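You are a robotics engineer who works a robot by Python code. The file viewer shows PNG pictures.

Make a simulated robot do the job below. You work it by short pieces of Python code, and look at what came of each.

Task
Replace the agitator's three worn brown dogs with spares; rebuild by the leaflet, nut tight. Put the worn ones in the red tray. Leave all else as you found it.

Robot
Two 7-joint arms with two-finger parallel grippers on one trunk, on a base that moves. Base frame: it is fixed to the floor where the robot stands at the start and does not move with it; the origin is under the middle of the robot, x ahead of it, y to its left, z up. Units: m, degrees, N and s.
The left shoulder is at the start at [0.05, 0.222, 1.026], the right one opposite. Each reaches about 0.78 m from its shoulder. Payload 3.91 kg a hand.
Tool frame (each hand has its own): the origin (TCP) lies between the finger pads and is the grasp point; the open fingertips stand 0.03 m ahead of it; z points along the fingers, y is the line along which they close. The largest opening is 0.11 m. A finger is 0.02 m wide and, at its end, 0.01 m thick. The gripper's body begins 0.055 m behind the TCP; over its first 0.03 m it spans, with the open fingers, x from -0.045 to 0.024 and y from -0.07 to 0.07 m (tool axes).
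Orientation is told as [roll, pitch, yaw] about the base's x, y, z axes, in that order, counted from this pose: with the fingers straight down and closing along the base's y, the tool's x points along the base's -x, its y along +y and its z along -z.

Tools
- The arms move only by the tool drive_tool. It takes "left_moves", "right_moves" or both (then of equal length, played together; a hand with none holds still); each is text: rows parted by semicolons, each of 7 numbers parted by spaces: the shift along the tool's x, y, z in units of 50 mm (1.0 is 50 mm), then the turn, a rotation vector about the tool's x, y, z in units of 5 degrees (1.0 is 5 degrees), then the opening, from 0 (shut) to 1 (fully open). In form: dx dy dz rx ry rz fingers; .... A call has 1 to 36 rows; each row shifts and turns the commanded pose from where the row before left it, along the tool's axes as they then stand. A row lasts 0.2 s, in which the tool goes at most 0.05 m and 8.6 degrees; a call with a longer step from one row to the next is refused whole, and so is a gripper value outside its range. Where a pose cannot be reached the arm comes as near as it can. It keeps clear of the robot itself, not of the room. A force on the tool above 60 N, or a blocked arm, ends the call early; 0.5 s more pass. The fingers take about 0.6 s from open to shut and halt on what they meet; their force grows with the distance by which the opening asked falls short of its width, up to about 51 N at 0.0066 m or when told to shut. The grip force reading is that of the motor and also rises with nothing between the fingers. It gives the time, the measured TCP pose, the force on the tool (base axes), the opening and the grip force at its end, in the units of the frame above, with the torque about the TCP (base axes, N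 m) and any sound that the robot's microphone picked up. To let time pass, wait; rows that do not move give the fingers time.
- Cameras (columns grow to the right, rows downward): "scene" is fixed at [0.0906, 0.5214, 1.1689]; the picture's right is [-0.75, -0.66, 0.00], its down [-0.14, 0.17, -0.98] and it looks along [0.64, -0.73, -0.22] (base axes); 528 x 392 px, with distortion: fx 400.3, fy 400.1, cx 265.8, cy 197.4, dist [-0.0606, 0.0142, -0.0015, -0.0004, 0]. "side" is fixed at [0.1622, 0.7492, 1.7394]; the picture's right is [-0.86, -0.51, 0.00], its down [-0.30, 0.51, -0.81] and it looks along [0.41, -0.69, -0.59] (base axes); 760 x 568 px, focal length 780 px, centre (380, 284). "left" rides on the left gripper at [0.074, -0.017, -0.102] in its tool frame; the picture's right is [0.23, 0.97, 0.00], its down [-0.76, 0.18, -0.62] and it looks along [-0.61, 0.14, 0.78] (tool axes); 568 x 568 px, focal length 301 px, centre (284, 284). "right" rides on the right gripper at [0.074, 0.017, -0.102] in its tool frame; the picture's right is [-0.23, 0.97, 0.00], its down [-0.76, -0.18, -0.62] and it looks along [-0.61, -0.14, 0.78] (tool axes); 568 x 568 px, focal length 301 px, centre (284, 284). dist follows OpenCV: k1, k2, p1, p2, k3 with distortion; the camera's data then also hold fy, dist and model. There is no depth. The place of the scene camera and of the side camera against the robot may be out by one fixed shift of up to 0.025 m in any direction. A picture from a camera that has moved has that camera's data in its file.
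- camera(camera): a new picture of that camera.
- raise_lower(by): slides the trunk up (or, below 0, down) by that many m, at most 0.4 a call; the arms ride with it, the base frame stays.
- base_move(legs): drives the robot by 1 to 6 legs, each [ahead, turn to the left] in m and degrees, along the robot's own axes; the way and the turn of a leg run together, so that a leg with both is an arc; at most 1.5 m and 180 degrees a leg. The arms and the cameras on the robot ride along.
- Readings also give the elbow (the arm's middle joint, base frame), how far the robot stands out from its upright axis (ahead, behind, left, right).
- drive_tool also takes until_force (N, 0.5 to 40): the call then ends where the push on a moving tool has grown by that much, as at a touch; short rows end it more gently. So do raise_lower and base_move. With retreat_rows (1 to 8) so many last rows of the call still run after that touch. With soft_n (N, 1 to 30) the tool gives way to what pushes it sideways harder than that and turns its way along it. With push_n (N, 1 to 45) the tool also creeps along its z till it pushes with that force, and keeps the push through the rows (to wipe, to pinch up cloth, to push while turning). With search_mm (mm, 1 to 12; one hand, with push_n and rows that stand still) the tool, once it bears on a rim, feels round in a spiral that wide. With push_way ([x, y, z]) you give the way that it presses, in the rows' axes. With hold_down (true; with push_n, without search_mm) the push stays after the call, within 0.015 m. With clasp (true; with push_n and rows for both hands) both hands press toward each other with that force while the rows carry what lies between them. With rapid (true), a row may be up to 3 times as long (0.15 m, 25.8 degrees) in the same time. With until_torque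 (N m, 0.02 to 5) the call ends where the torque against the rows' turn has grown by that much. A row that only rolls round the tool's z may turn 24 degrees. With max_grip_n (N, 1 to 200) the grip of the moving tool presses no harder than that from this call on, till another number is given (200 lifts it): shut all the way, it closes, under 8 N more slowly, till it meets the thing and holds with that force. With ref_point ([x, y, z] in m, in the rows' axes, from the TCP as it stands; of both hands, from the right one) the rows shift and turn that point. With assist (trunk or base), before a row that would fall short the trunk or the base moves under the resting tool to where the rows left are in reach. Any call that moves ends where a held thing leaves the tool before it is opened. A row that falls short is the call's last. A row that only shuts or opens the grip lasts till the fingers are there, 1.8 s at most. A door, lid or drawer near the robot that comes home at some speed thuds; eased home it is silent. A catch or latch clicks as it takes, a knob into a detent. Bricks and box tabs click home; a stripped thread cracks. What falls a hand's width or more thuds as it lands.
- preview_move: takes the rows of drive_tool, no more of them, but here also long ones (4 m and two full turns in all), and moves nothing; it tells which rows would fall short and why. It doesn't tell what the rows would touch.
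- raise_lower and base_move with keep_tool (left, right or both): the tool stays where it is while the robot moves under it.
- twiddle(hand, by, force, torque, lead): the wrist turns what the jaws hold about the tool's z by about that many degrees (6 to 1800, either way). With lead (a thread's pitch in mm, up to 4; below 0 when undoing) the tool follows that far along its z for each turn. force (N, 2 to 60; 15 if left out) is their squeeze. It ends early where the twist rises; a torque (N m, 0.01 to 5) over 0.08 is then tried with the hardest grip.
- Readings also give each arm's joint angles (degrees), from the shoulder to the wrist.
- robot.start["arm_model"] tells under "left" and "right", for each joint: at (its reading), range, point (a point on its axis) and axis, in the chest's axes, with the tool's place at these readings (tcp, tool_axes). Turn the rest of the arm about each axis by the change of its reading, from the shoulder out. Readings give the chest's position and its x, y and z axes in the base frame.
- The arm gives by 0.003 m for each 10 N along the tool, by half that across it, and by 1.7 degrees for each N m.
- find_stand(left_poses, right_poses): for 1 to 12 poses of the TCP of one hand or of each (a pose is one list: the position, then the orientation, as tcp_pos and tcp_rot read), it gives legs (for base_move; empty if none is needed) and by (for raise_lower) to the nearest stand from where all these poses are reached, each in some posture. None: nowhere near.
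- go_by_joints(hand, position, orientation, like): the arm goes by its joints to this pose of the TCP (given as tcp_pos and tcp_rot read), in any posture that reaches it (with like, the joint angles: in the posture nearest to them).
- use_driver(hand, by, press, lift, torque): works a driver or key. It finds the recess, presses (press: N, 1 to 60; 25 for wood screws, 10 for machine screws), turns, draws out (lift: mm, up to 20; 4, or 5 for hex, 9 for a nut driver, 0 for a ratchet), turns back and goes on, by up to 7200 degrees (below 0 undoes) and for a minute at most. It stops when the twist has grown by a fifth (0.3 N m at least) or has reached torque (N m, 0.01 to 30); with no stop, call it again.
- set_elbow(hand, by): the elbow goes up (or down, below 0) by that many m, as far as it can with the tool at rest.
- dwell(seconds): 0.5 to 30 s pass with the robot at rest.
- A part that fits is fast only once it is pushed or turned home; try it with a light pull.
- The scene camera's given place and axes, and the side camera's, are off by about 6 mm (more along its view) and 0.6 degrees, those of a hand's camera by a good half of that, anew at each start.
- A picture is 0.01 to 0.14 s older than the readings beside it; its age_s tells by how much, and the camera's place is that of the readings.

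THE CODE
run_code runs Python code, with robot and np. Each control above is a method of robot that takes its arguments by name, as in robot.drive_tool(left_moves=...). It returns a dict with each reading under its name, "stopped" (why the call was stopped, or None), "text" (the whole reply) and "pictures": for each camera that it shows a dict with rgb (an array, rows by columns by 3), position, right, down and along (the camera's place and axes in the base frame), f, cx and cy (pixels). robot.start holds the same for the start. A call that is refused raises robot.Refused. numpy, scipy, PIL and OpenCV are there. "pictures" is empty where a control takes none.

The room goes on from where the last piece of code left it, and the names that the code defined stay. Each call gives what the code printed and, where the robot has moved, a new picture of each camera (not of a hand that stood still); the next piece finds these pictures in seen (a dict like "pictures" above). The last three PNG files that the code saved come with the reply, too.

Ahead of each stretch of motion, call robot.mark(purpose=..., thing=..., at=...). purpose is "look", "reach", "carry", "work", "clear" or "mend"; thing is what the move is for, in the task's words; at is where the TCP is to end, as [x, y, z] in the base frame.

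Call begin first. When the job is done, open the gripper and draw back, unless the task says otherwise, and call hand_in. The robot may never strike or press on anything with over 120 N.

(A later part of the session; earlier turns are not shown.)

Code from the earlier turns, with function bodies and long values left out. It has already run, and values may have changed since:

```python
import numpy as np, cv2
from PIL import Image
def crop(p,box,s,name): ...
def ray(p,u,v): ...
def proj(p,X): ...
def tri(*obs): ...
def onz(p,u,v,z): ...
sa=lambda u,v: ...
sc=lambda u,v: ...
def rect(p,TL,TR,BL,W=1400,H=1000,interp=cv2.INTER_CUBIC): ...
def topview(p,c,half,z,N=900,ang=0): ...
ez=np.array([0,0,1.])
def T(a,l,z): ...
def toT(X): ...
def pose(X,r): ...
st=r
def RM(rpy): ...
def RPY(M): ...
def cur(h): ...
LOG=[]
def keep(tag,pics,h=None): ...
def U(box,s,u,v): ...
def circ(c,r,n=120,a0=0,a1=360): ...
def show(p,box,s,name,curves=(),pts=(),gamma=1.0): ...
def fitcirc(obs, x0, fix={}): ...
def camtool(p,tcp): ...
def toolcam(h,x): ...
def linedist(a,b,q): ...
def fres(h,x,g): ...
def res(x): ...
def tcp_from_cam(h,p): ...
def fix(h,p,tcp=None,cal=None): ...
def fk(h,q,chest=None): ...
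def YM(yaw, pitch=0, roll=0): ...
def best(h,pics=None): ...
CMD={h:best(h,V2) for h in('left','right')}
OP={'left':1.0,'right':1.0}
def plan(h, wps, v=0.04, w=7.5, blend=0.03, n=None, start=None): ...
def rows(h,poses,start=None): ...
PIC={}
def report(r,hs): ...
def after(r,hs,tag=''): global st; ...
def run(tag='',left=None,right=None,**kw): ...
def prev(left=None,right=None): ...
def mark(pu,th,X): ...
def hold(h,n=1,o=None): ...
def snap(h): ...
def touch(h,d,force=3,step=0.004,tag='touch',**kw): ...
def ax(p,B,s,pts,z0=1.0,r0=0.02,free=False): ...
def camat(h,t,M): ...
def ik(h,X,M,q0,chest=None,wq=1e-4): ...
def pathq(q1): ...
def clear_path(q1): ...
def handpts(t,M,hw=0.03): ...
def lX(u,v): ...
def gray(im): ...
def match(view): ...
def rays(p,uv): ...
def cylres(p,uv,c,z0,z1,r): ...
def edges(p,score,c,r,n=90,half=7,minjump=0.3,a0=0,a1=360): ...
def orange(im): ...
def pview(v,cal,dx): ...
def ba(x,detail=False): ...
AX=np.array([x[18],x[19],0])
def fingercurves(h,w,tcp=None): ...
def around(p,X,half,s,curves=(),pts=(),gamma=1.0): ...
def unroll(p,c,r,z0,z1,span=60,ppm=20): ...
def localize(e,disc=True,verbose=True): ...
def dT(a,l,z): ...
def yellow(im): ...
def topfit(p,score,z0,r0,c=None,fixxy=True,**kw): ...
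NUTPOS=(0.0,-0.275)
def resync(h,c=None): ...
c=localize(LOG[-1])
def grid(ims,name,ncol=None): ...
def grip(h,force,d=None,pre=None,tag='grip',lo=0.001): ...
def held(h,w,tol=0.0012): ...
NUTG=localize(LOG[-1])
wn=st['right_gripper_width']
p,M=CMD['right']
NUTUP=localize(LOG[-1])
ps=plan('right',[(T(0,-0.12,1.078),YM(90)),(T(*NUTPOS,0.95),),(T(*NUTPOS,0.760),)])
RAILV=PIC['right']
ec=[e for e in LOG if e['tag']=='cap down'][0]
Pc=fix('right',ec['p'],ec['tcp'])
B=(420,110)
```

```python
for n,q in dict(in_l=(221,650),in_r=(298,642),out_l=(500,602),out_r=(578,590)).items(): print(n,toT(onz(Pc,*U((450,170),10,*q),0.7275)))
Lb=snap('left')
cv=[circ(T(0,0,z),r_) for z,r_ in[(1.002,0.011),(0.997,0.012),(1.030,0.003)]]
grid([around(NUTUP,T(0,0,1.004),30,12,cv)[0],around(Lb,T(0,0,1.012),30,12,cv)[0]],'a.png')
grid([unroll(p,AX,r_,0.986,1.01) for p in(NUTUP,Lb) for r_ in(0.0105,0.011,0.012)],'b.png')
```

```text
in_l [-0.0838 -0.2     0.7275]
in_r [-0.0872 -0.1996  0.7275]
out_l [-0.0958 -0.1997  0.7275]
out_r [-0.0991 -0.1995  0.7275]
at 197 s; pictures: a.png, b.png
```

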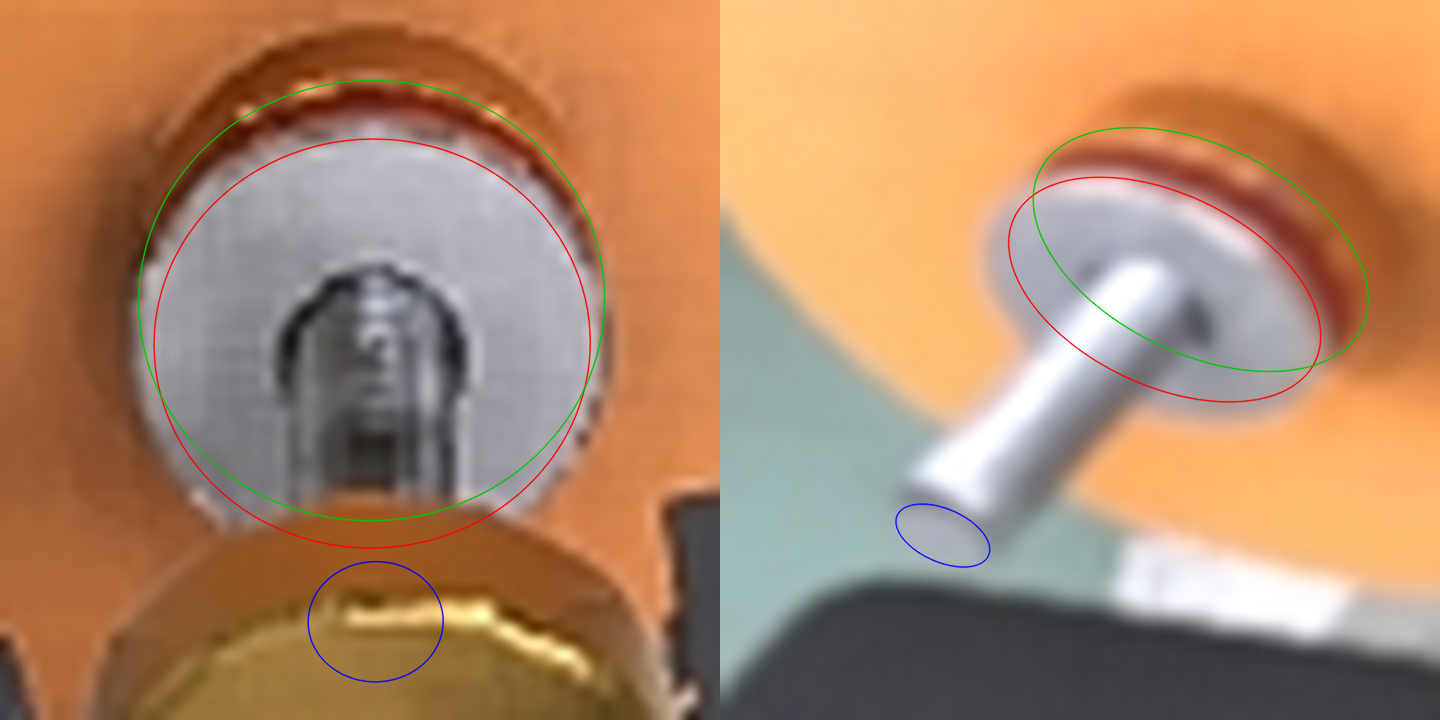

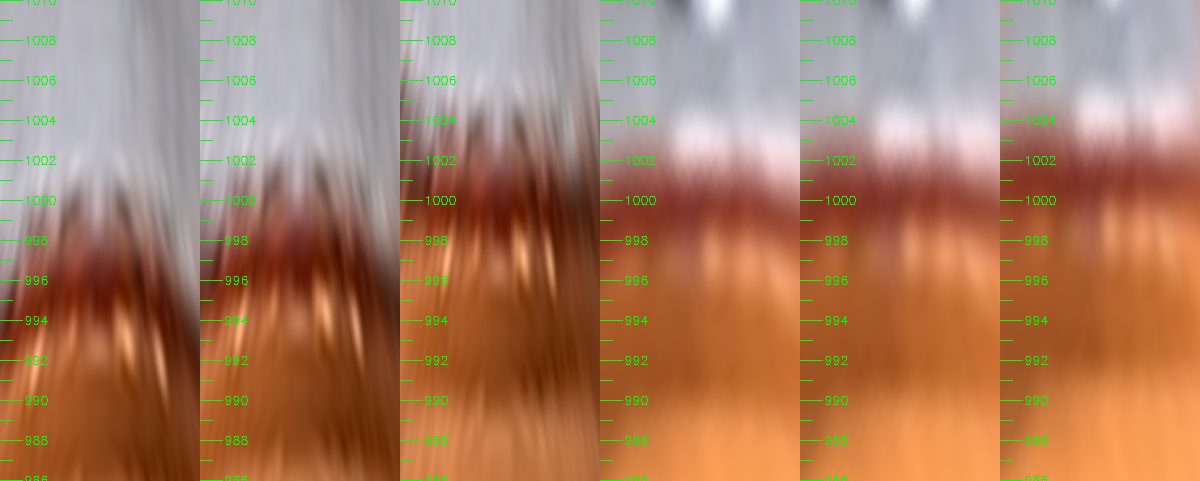

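```python
ZT=0.7197;RAIL=(-0.0917,-0.25,0.7275)
mark('clear','nut',T(*NUTPOS,0.80))
r=run('release nut',right=hold('right',1,0.32))
mark('reach','washers',T(0,0,1.027))
ps=plan('right',[(T(*NUTPOS,0.93),),(T(0,-0.11,1.083),),(T(0,0,1.083),),(T(0,0,1.029),None,0.30)],blend=0.02)
t=prev(right=ps); assert t.startswith('every row')
r=run('at washers',right=ps)
c=localize(LOG[-1]);Lb=snap('left')
cv=[circ(T(0,0,z),0.012) for z in(0.9889,0.997,1.000,1.002)]
grid([around(c,T(0,0,1.0),55,8,cv+fingercurves('right',st['right_gripper_width'],c['tcp']))[0],around(Lb,T(0,0,1.005),33,12,cv+fingercurves('right',st['right_gripper_width'],c['tcp']))[0]],'a.png')
grid([unroll(c,AX,r_,0.986,1.01,ppm=30) for r_ in(0.0115,0.012,0.0125)],'b.png')
```

```text
right T [-0.0001 -0.2751  0.7549] rpy [ 0.   0.2 89.9] err mm [-0.1 -0.1 -0.1] deg [-0.19 -0.05 -0.09] w 0.0352 g 0.1 F [-0.2, 0.0, -1.4] M [0.01, 0.0, 0.02] q [79.6, 63.6, -107.5, 106.5, 76.9, -66.0, -43.2]
t 197.2 chest z 1.0996 stopped: None ["right joints allow a turn about the tool's z of: [210.0, -130.0]"]
every row is in reach
right T [-0.0014  0.0011  1.0292] rpy [-0.1  0.1 89.9] err mm [-1.4  1.1  0.2] deg [-0.06 -0.08 -0.15] w 0.0336 g 0.0 F [0.9, -0.9, -0.1] M [0.01, 0.01, -0.02] q [109.7, 20.5, -90.1, 99.4, 109.2, -93.7, -10.1]
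t 201.0 chest z 1.0977 stopped: None ["right joints allow a turn about the tool's z of: [220.0, -160.0]"]
at washers 19 72 read [  -1.4    1.1 1029.2] seen [  -0.8    1.  1028.9] tip [ -0.7   1.  999.9] cmd [   0.    0. 1029.]
at 201 s; pictures: scene, right, side, a.png, b.png
```

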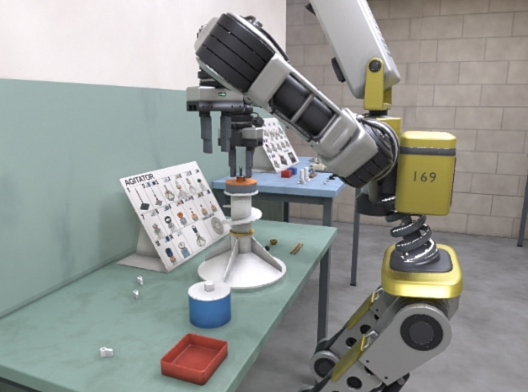

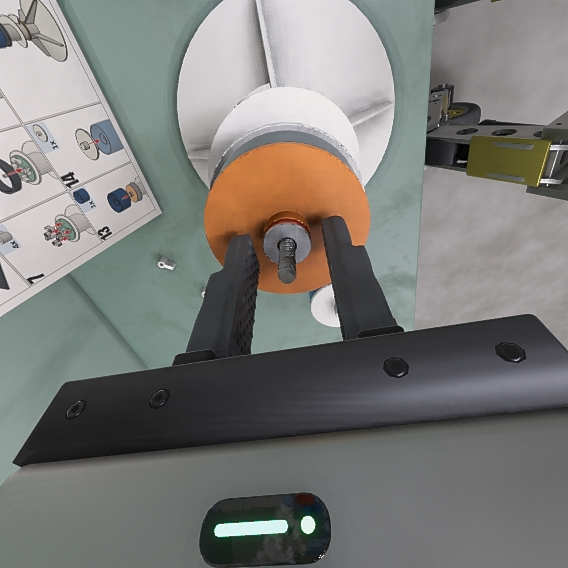

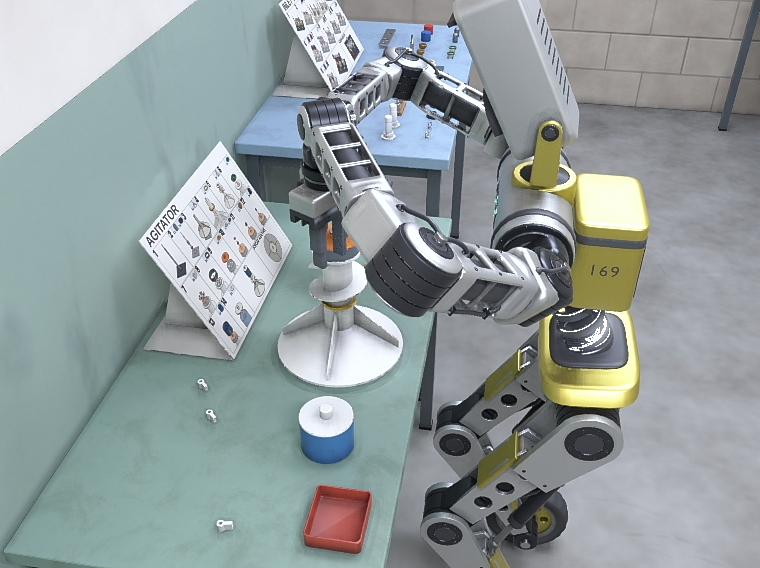

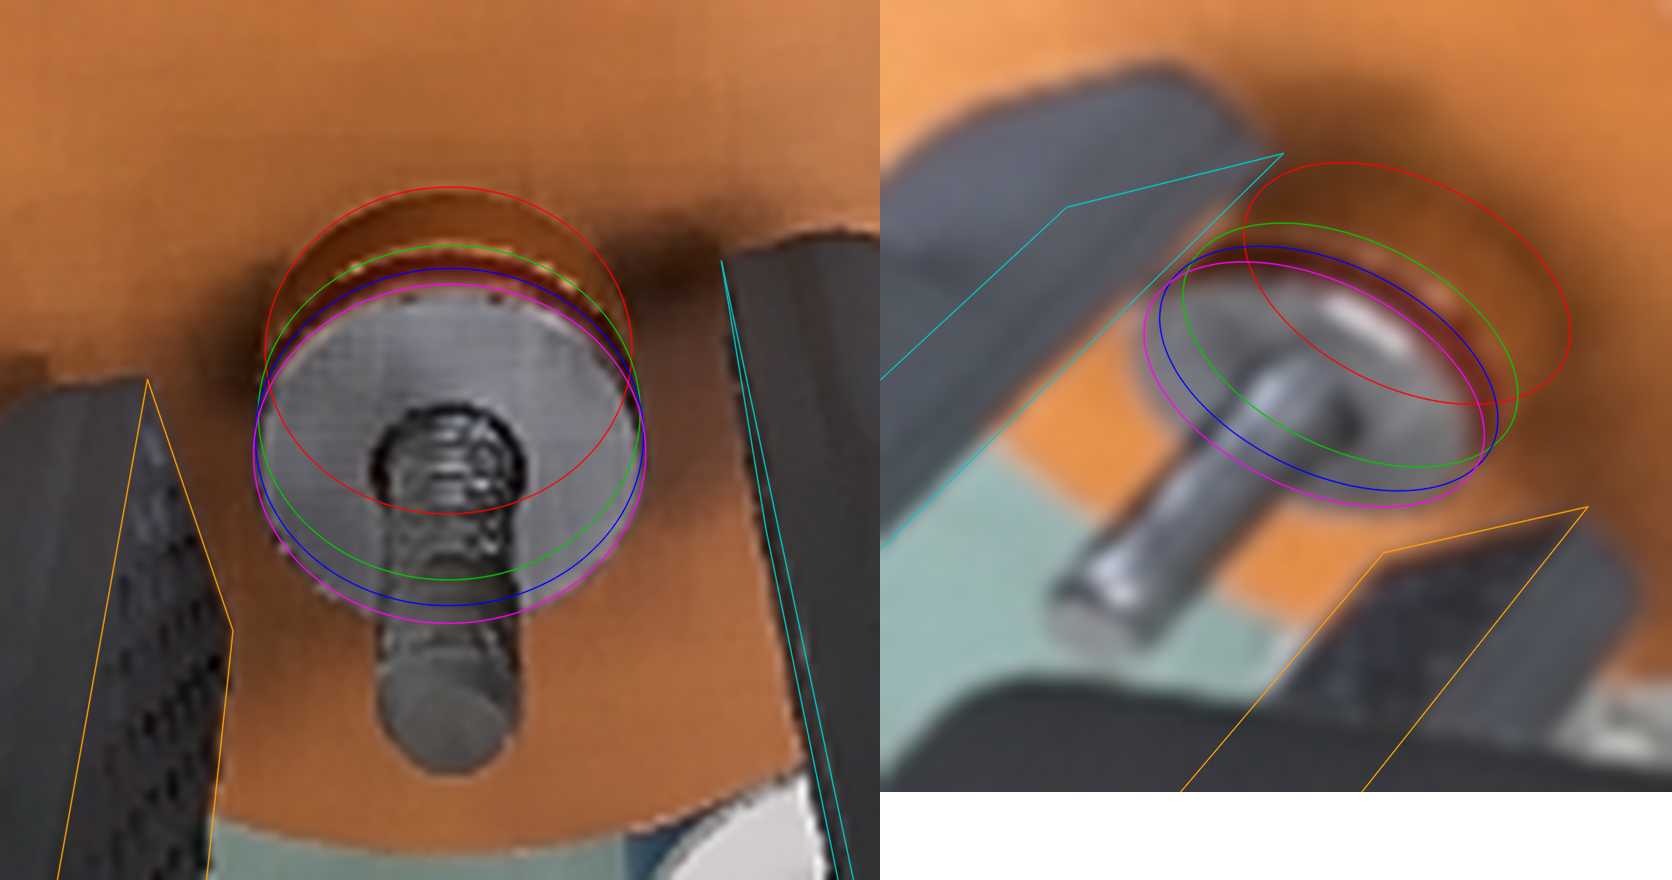

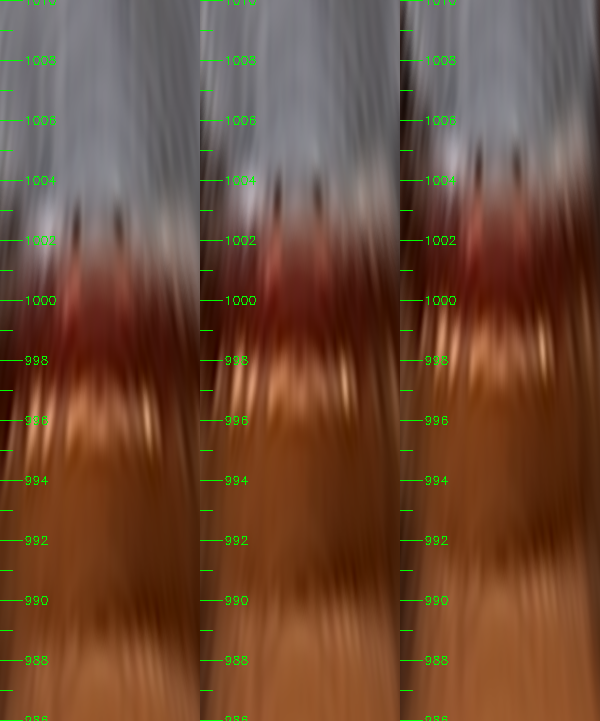

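```python
resync('right',c)
grip('right',14,T(0,0,1.0274)-CMD['right'][0],0.26,'grip washers')
WG=localize(LOG[-1]);ww=st['right_gripper_width']
mark('carry','washers',T(RAIL[0],RAIL[1],0.758))
p,M=CMD['right']
r=run('washers up',right=plan('right',[(p+0.018*ez,)],v=0.008),until_force=8)
c=localize(LOG[-1]);Lb=snap('left')
grid([around(WG,T(0,0,1.0),45,7)[0],around(c,T(0,0,1.01),45,7)[0],around(Lb,T(0,0,1.008),27,10)[0]],'a.png')
```

```text
right T [-0.0005  0.0004  1.0279] rpy [-0.1  0.  89.8] err mm [-0.5  0.4  0.5] deg [ 0.04  0.12 -0.05] w 0.0234 g 9.1 F [0.3, -0.4, 0.9] M [0.01, -0.01, 0.0] q [109.5, 20.8, -90.2, 99.6, 109.0, -93.6, -10.2]
t 202.1 chest z 1.0977 stopped: None ["right joints allow a turn about the tool's z of: [220.0, -160.0]"]
grip washers 19 70 read [  -0.5    0.4 1027.9] seen [   0.4   -0.3 1027.3] tip [  0.5  -0.3 998.3] cmd [   0.     0.  1027.4]
right T [ 0.0005 -0.0007  1.0451] rpy [-0.1  0.  89.8] err mm [ 0.5 -0.7 -0.3] deg [ 0.05  0.11 -0.06] w 0.0234 g 9.2 F [0.3, -0.8, -0.4] M [-0.01, 0.02, 0.02] q [110.9, 20.5, -88.8, 98.1, 110.5, -95.6, -10.9]
t 203.4 chest z 1.0977 stopped: None ["right joints allow a turn about the tool's z of: [220.0, -160.0]"]
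washers up 22 73 read [   0.5   -0.7 1045.1] seen [   1.    -0.8 1044.4] tip [   1.    -0.8 1015.4] cmd [   0.     0.  1045.4]
at 203 s; pictures: scene, right, side, a.png
```

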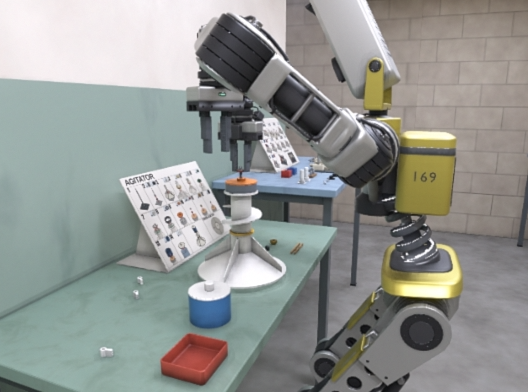

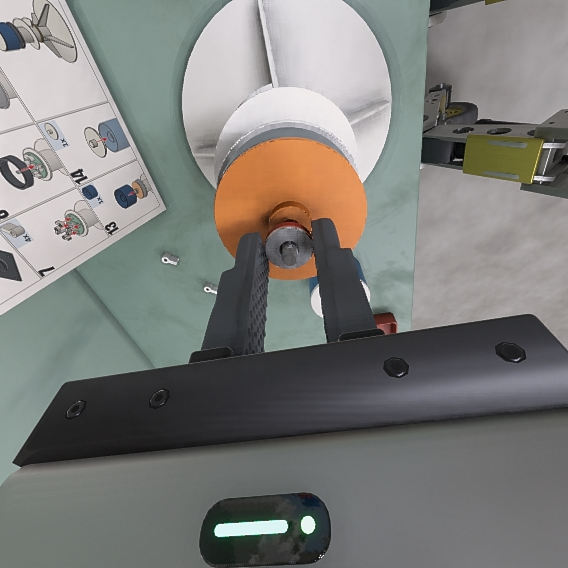

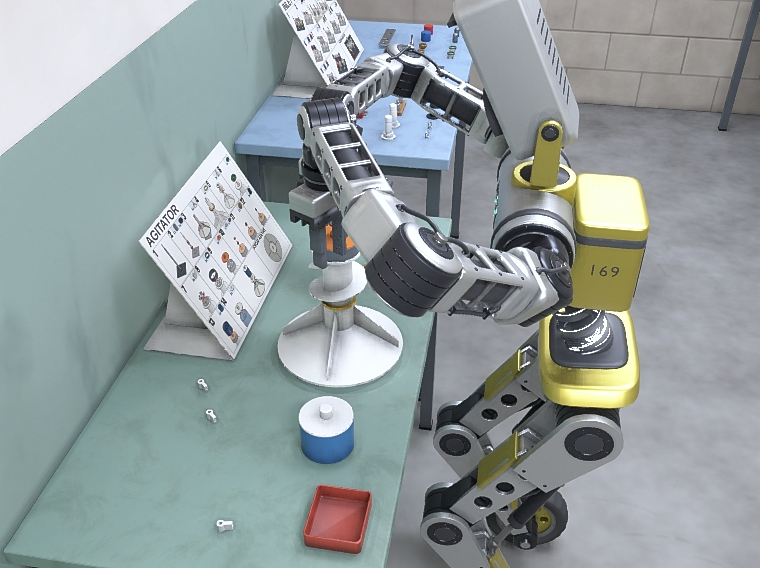

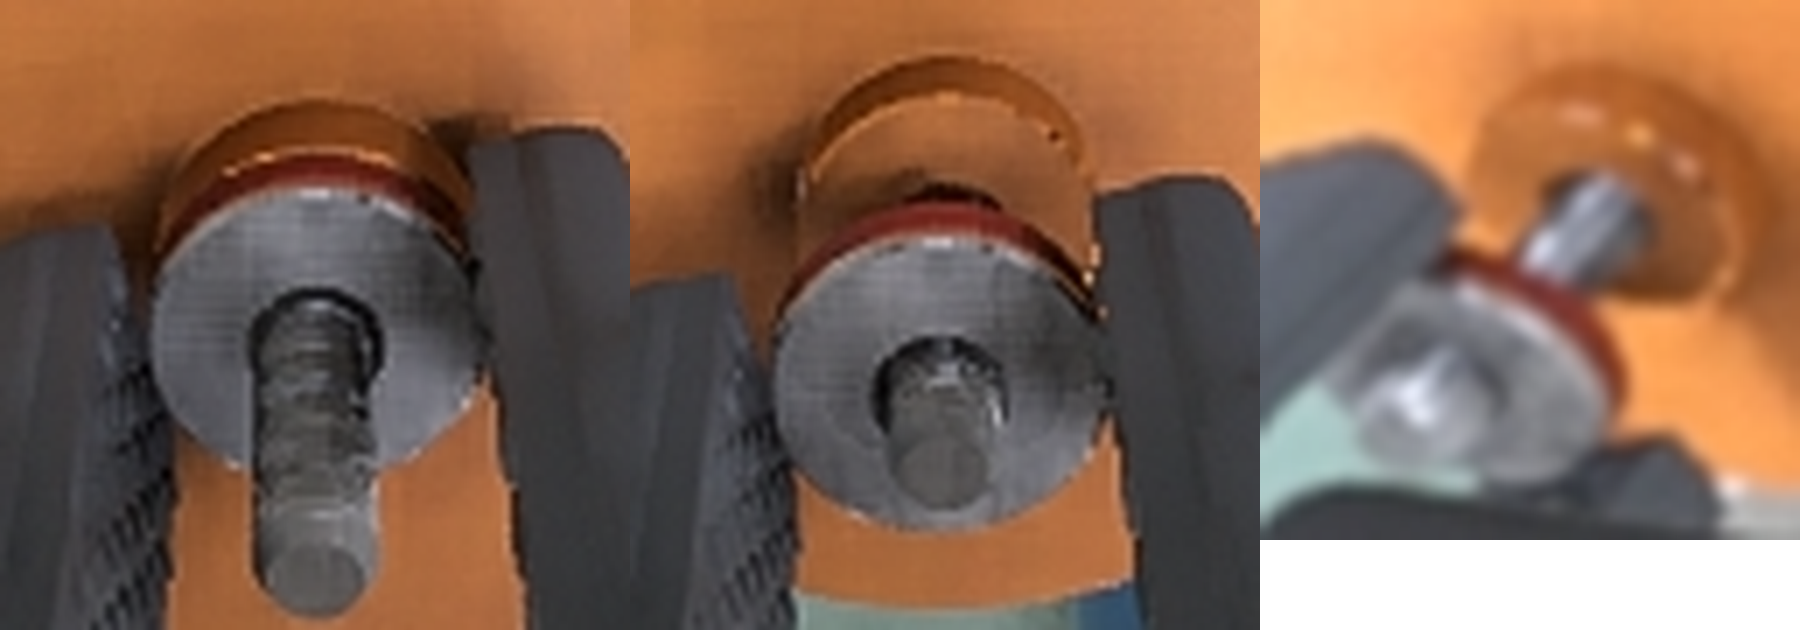

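```python
WUP=c
p,M=CMD['right']
ps=plan('right',[(T(0,0,1.078),),(T(-0.03,-0.12,1.078),YM(90)),(T(RAIL[0],RAIL[1],0.93),),(T(RAIL[0],RAIL[1],0.765),)],blend=0.008,v=0.035)
print([toT(q[0]) for q in ps[:4]])
t=prev(right=ps); assert t.startswith('every row')
r=run('washers over rails',right=ps);held('right',ww)
c=PIC['right']
rl=[np.array([T(a,-0.2,0.7275),T(a,-0.3,0.7275)]) for a in(-0.0838,-0.0995)]
show(c,(200,60,380,340),4,'a.png',rl)
```

```text
[array([0.   , 0.   , 1.064]), array([-0.0055, -0.022 ,  1.078 ]), array([-0.0137, -0.0548,  1.078 ]), array([-0.0219, -0.0875,  1.078 ])]
every row is in reach
right T [-0.0921 -0.252   0.7658] rpy [ 0.2  0.3 90.3] err mm [-0.4 -2.   0.8] deg [-0.35  0.1   0.3 ] w 0.0234 g 9.4 F [0.1, 0.7, -0.6] M [0.03, 0.0, 0.01] q [79.3, 72.6, -111.3, 127.9, 67.0, -68.2, -29.6]
t 207.2 chest z 1.0989 stopped: None ["right joints allow a turn about the tool's z of: [200.0, -140.0]"]
at 207 s; pictures: scene, right, side, a.png
```

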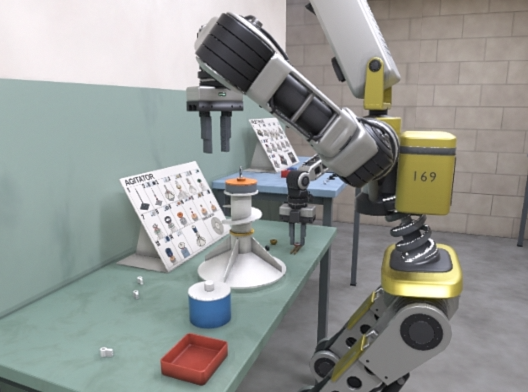

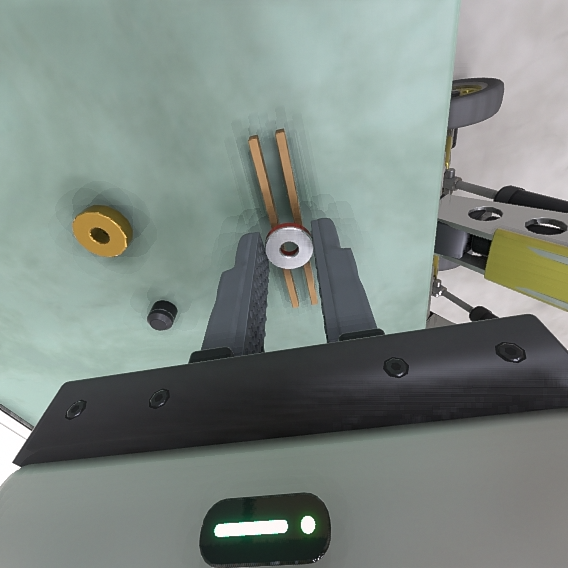

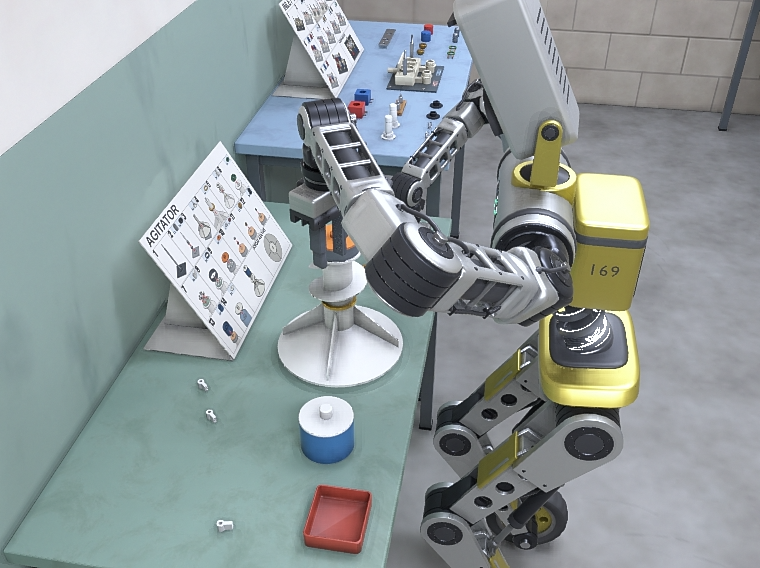

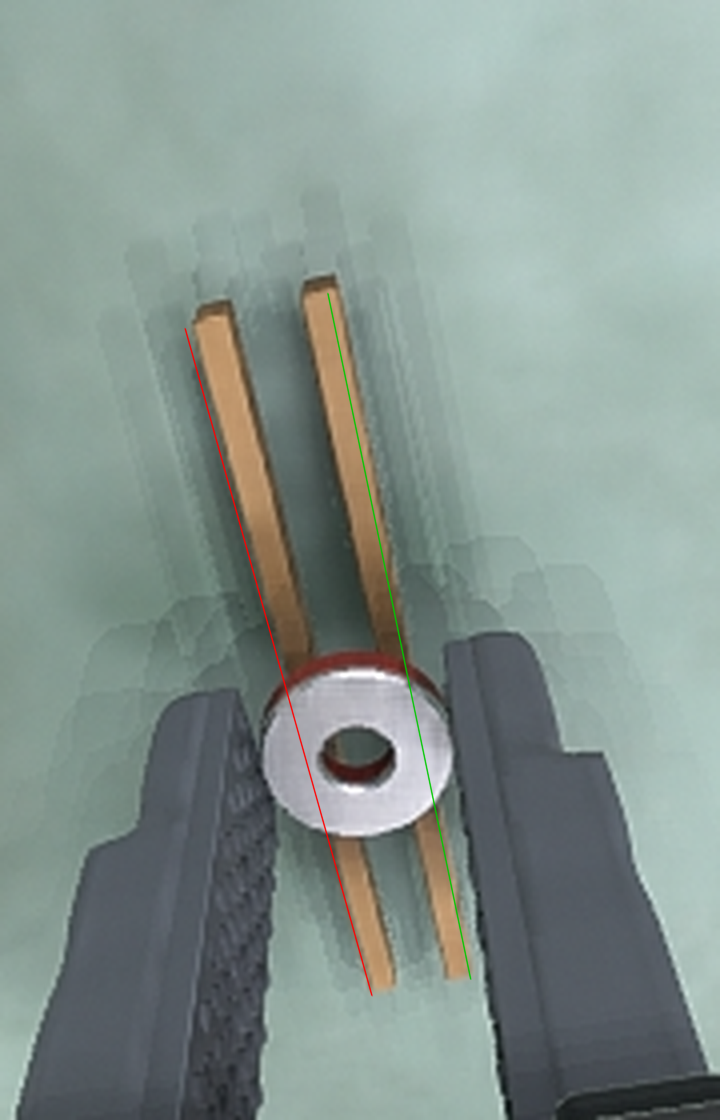

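```python
r=touch('right',(0,0,-0.011),2.0,0.0015,tag='washers down')
assert r['stopped']
WSET=CMD['right'];WSETP=PIC['right']
mark('clear','washers',T(RAIL[0],RAIL[1],0.80))
r=run('release washers',right=hold('right',1,0.31))
grid([around(WSETP,WSET[0]-0.028*ez,45,8)[0],around(PIC['right'],WSET[0]-0.028*ez,45,8)[0]],'a.png')
```

```text
right T [-0.0923 -0.2505  0.7573] rpy [ 0.2  0.2 90.3] err mm [-0.6 -0.5  3.3] deg [-0.29  0.13  0.28] w 0.0234 g 8.9 F [-0.2, -0.5, -0.4] M [0.0, -0.01, 0.0] q [78.1, 72.0, -111.6, 127.0, 65.9, -67.1, -29.3]
t 209.2 chest z 1.0988 stopped: stopped in row 8 (right hand): the force on the tool changed by as much as was asked; the commanded pose now lies on the row's line, as far along as the tool got ["right joints allow a turn about the tool's z of: [200.0, -140.0]", "stopped in row 8 (right hand): the force on the tool changed by as much as was asked; the commanded pose now lies on the row's line, as far along as the tool got"]
right T [-0.0924 -0.2505  0.7572] rpy [ 0.2  0.2 90.3] err mm [-0.7 -0.5 -0. ] deg [-0.29  0.14  0.28] w 0.0336 g 0.0 F [0.0, -0.1, 0.4] M [-0.01, -0.02, -0.01] q [78.1, 72.0, -111.6, 127.0, 65.9, -67.1, -29.3]
t 209.8 chest z 1.0989 stopped: None ["right joints allow a turn about the tool's z of: [200.0, -140.0]"]
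at 210 s; pictures: scene, right, side, a.png
```

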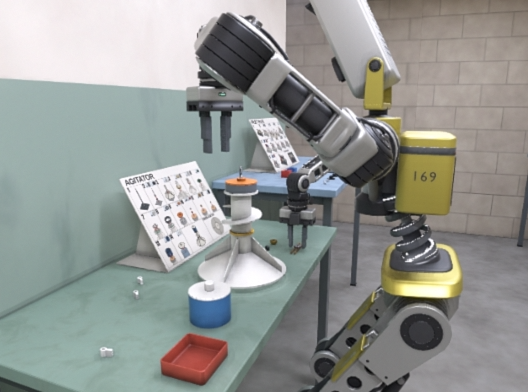

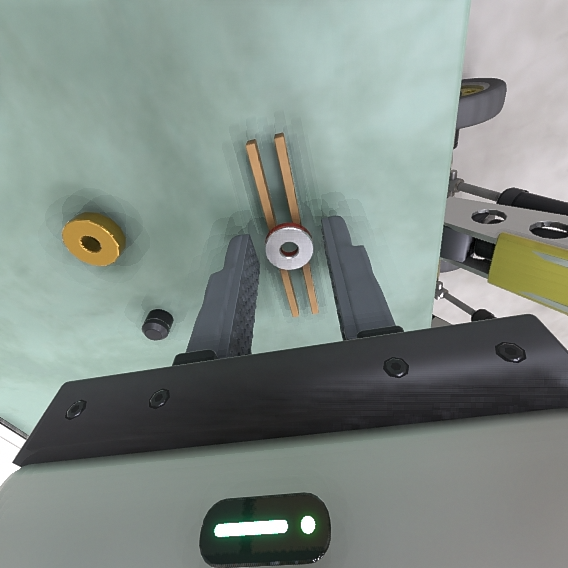

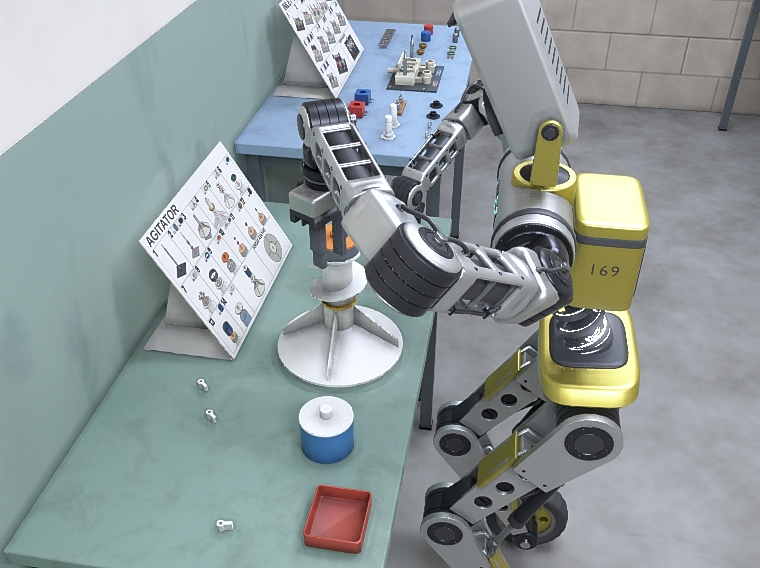

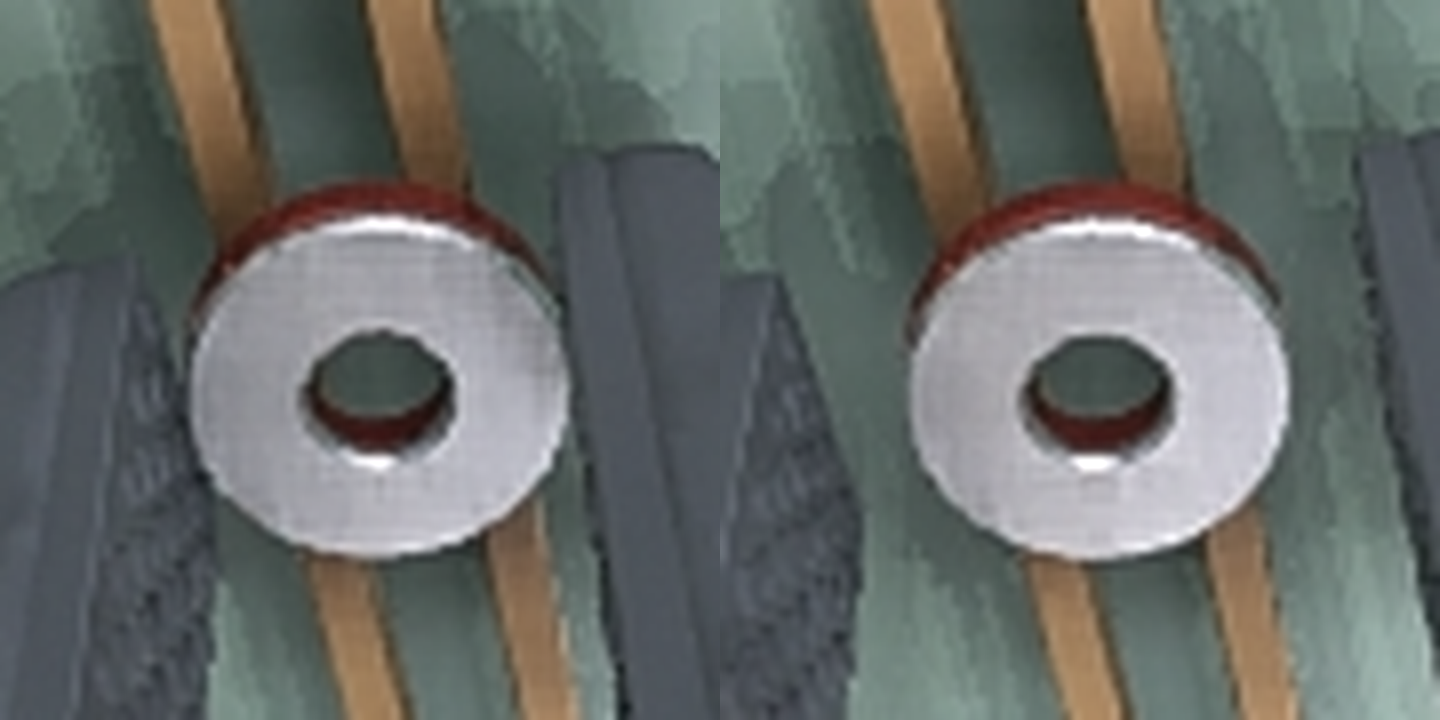

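```python
mark('reach','orange disc',T(0,0,1.0195))
ps=plan('right',[(T(RAIL[0],RAIL[1],0.92),),(T(-0.02,-0.11,1.083),),(T(0,0,1.083),),(T(0,0,1.022),None,0.30)],blend=0.02)
t=prev(right=ps); assert t.startswith('every row')
r=run('at disc',right=ps)
c=localize(LOG[-1]);DISCV=c
resync('right',c)
grip('right',25,T(0,0,1.0196)-CMD['right'][0],0.26,'grip disc')
DG=localize(LOG[-1]);wd=st['right_gripper_width']
mark('carry','orange disc',T(0.09,-0.24,0.755))
p,M=CMD['right']
r=run('disc up',right=plan('right',[(p+0.022*ez,)],v=0.008),until_force=12)
Lb=snap('left')
grid([around(DISCV,T(0,0,1.0),45,7)[0],around(Lb,T(0,0,0.99),70,7)[0]],'a.png')
```

```text
every row is in reach
right T [-0.0006 -0.0005  1.0217] rpy [ 0.2 -0.1 90.3] err mm [-0.6 -0.5 -0.3] deg [0.05 0.27 0.3 ] w 0.0336 g 0.0 F [-0.3, -0.5, -0.4] M [0.0, -0.02, -0.01] q [108.4, 21.0, -89.8, 99.8, 108.3, -93.5, -10.6]
t 213.4 chest z 1.0989 stopped: None ["right joints allow a turn about the tool's z of: [220.0, -160.0]"]
at disc 17 69 read [  -0.6   -0.5 1021.7] seen [   0.8   -0.6 1022.5] tip [  0.7  -0.6 993.5] cmd [   0.    0. 1022.]
right T [-0.001   0.0001  1.0197] rpy [ 0.1 -0.2 90.3] err mm [-1.   0.1  0.1] deg [ 0.08 -0.04 -0.02] w 0.0231 g 24.9 F [0.4, -0.1, 0.6] M [-0.04, 0.0, 0.02] q [108.1, 21.0, -90.0, 100.3, 108.0, -93.2, -10.3]
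t 214.5 chest z 1.0989 stopped: None ["right joints allow a turn about the tool's z of: [220.0, -160.0]"]
grip disc 17 66 read [  -1.     0.1 1019.7] seen [   0.1   -0.1 1019.5] tip [  0.1   0.  990.5] cmd [   0.     0.  1019.6]
right T [-0.0016 -0.0006  1.0421] rpy [ 0.2 -0.2 90.3] err mm [-1.6 -0.6  0.5] deg [ 0.04 -0.04  0.05] w 0.023 g 25.4 F [-0.3, -0.4, -0.5] M [0.0, 0.01, 0.0] q [109.9, 20.7, -88.2, 98.5, 109.9, -95.7, -10.9]
t 216.0 chest z 1.0989 stopped: None ["right joints allow a turn about the tool's z of: [220.0, -160.0]"]
at 216 s; pictures: scene, right, side, a.png
```

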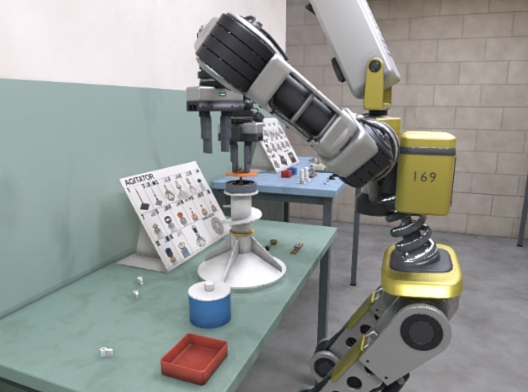

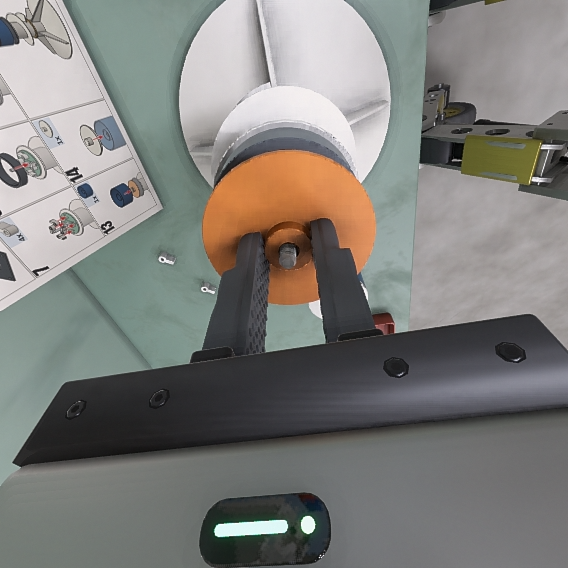

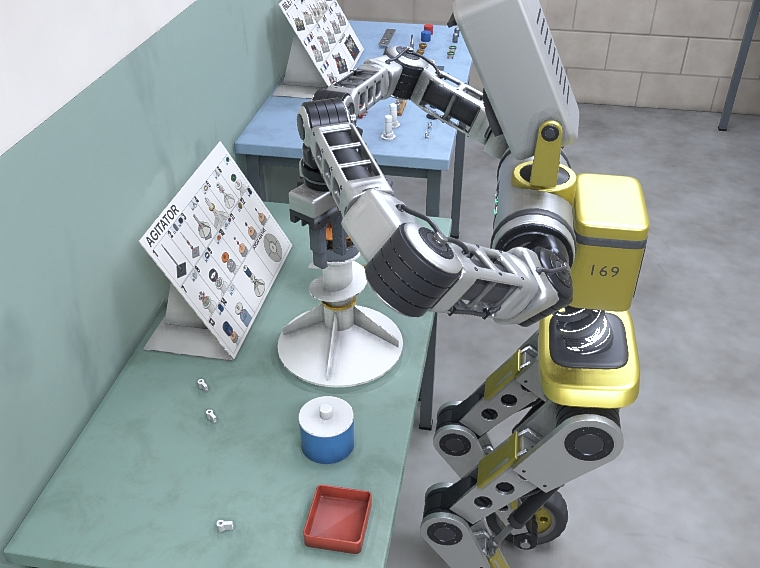

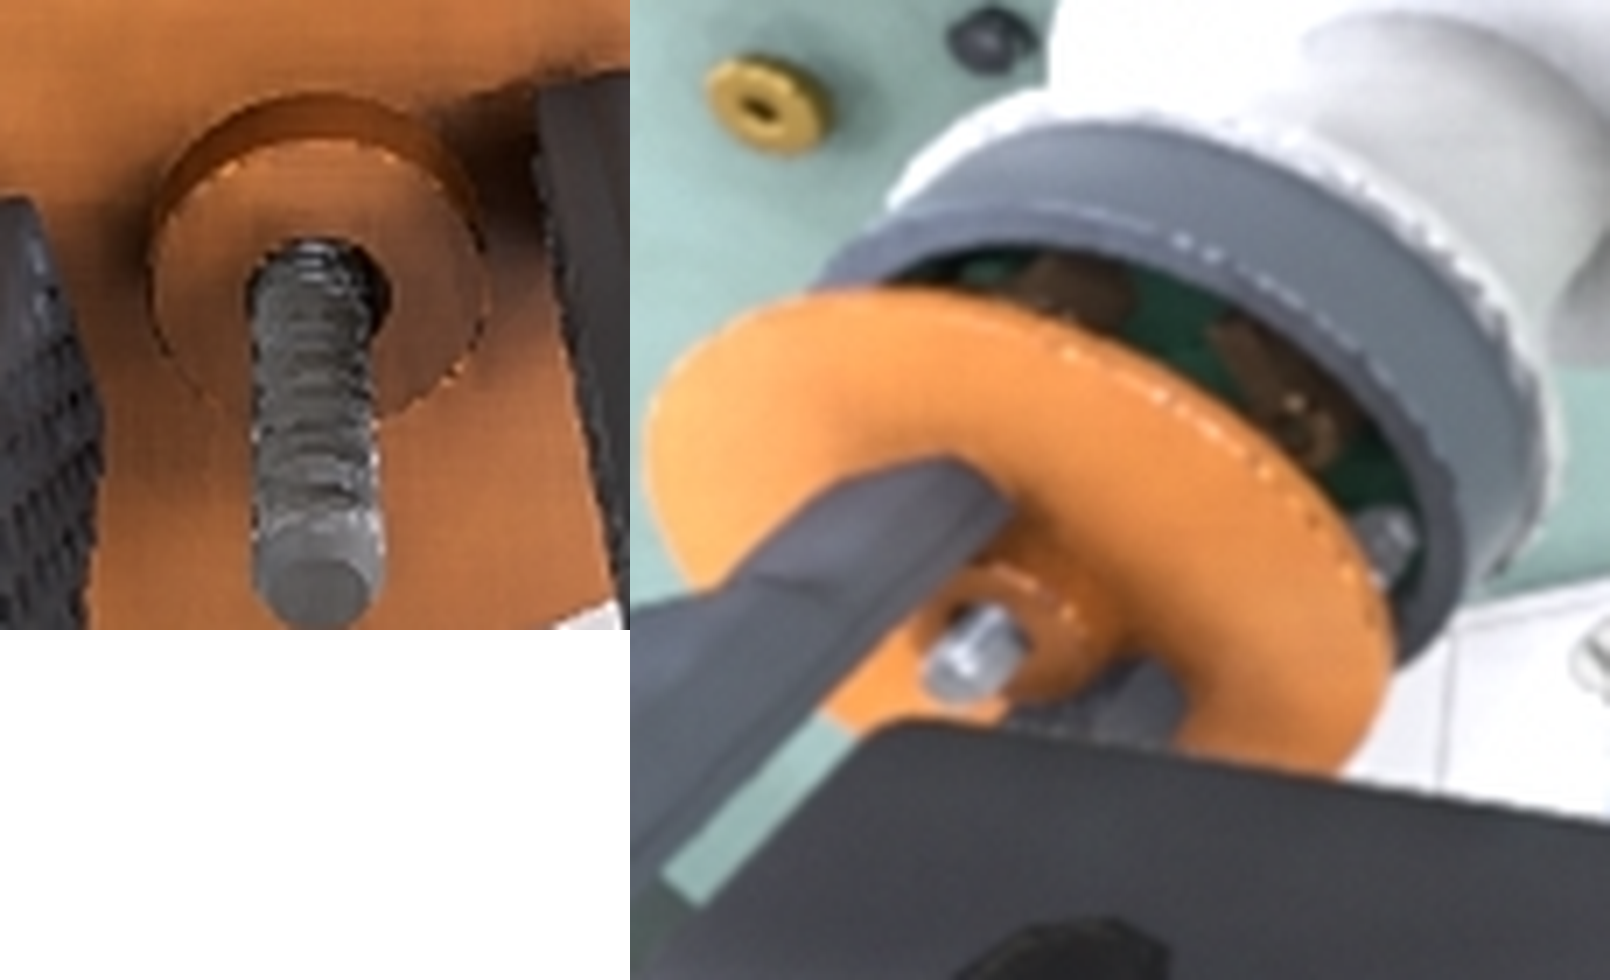

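```python
DISCPOS=(0.10,-0.235)
p,M=CMD['right']
ps=plan('right',[(T(0,0,1.088),),(T(0.03,-0.14,1.088),YM(90)),(T(*DISCPOS,0.95),),(T(*DISCPOS,0.762),)],blend=0.008,v=0.035)
print([toT(q[0]) for q in ps[:4]])
t=prev(right=ps); assert t.startswith('every row')
r=run('disc over table',right=ps);held('right',wd)
r=touch('right',(0,0,-0.014),2.5,0.002,tag='disc down')
DSET=CMD['right']
Lb=snap('left');LIN0=Lb
grid([around(Lb,T(0,0,0.985),62,9)[0]],'a.png')
```

```text
[array([0.    , 0.    , 1.0601]), array([ 0.0018, -0.0085,  1.088 ]), array([ 0.0089, -0.0413,  1.088 ]), array([ 0.0159, -0.0742,  1.088 ])]
every row is in reach
right T [ 0.0979 -0.2375  0.7627] rpy [-0.1  0.1 89.8] err mm [-2.1 -2.5  0.7] deg [-0.05 -0.15 -0.25] w 0.023 g 24.9 F [0.2, 0.9, -0.4] M [0.0, 0.01, -0.01] q [79.1, 45.9, -101.5, 83.3, 84.2, -69.9, -50.4]
t 220.0 chest z 1.0993 stopped: None ["right joints allow a turn about the tool's z of: [220.0, -120.0]"]
right T [ 0.0983 -0.2361  0.754 ] rpy [-0.1  0.1 89.7] err mm [-1.7 -1.1  6. ] deg [-0.02 -0.11 -0.3 ] w 0.023 g 24.8 F [-0.4, -0.2, 1.0] M [0.01, 0.03, 0.01] q [78.0, 45.4, -101.5, 82.3, 83.8, -69.1, -50.6]
t 221.8 chest z 1.0993 stopped: stopped in row 7 (right hand): the force on the tool changed by as much as was asked; the commanded pose now lies on the row's line, as far along as the tool got ["right joints allow a turn about the tool's z of: [220.0, -120.0]", "stopped in row 7 (right hand): the force on the tool changed by as much as was asked; the commanded pose now lies on the row's line, as far along as the tool got"]
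at 222 s; pictures: scene, right, side, a.png
```

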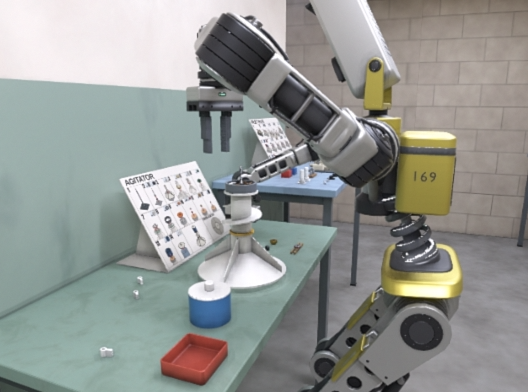

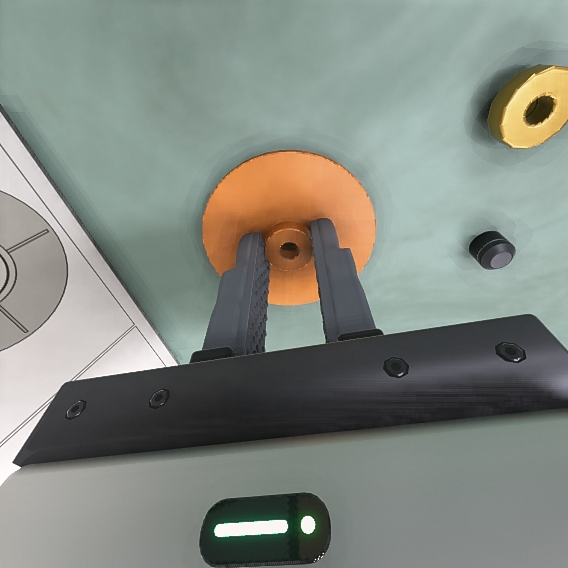

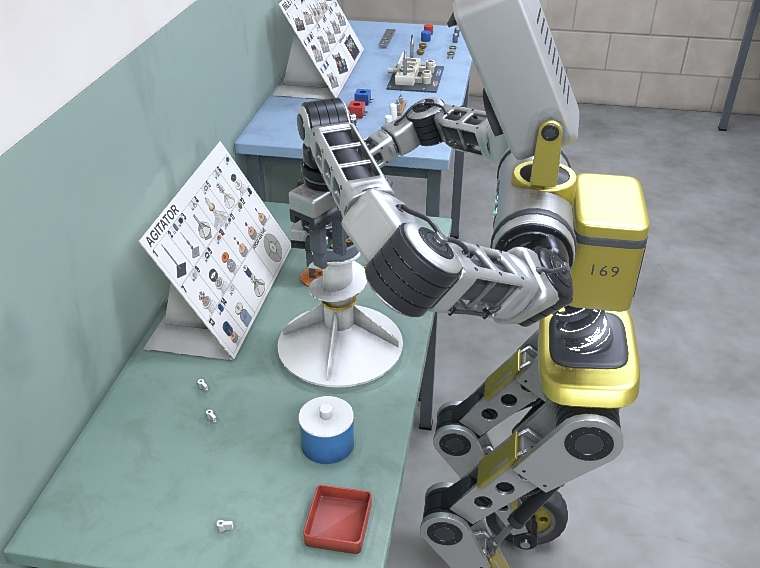

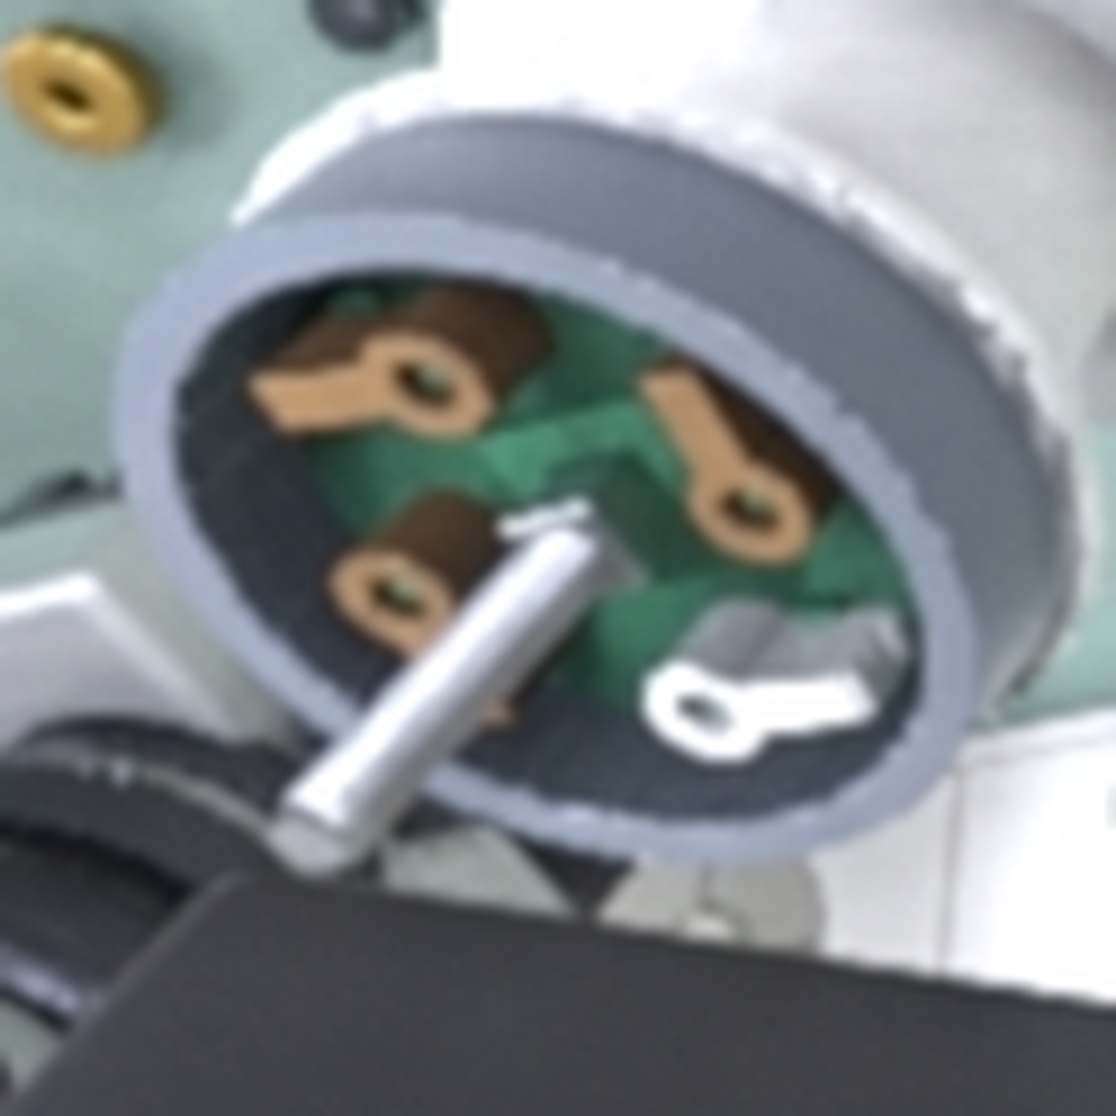

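```python
DSETP=PIC['right'];resync('right');DSET=CMD['right']
mark('clear','orange disc',T(*DISCPOS,0.80))
r=run('release disc',right=hold('right',1,0.32))
mark('reach','dark ring',T(0,0,1.002))
p=CMD['right'][0]
ps=plan('right',[(p+0.19*ez,),(T(0.03,-0.12,1.085),YM(90),0.7),(T(0,0,1.085),None,0.95),(T(0,0,1.03),None,0.95)],blend=0.02)
t=prev(right=ps); assert t.startswith('every row')
r=run('above ring',right=ps)
RIN=localize(LOG[-1],disc=False)
show(RIN,(200,120,380,300),8,'a.png')
```

```text
right T [ 0.0983 -0.2362  0.754 ] rpy [-0.1  0.  89.7] err mm [-0. -0.  0.] deg [ 0.    0.01 -0.  ] w 0.0349 g 0.0 F [0.1, -0.1, 0.4] M [0.03, -0.02, -0.06] q [78.0, 45.4, -101.5, 82.3, 83.8, -69.1, -50.6]
t 222.4 chest z 1.0993 stopped: None ["right joints allow a turn about the tool's z of: [220.0, -120.0]"]
every row is in reach
right T [ 0.0002 -0.0001  1.0289] rpy [ 0.1  0.2 90.1] err mm [ 0.2 -0.1 -1.1] deg [-0.25  0.04  0.08] w 0.1049 g 0.1 F [-0.1, -0.9, -0.7] M [0.01, 0.01, 0.02] q [108.1, 20.6, -88.4, 99.1, 108.1, -95.3, -10.3]
t 226.0 chest z 1.0998 stopped: None ["right joints allow a turn about the tool's z of: [220.0, -160.0]"]
above ring 19 0 read [   0.2   -0.1 1028.9] seen [   0.4   -0.3 1029.5] tip [   0.3   -0.4 1000.5] cmd [   0.    0. 1030.]
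at 226 s; pictures: scene, right, side, a.png
```

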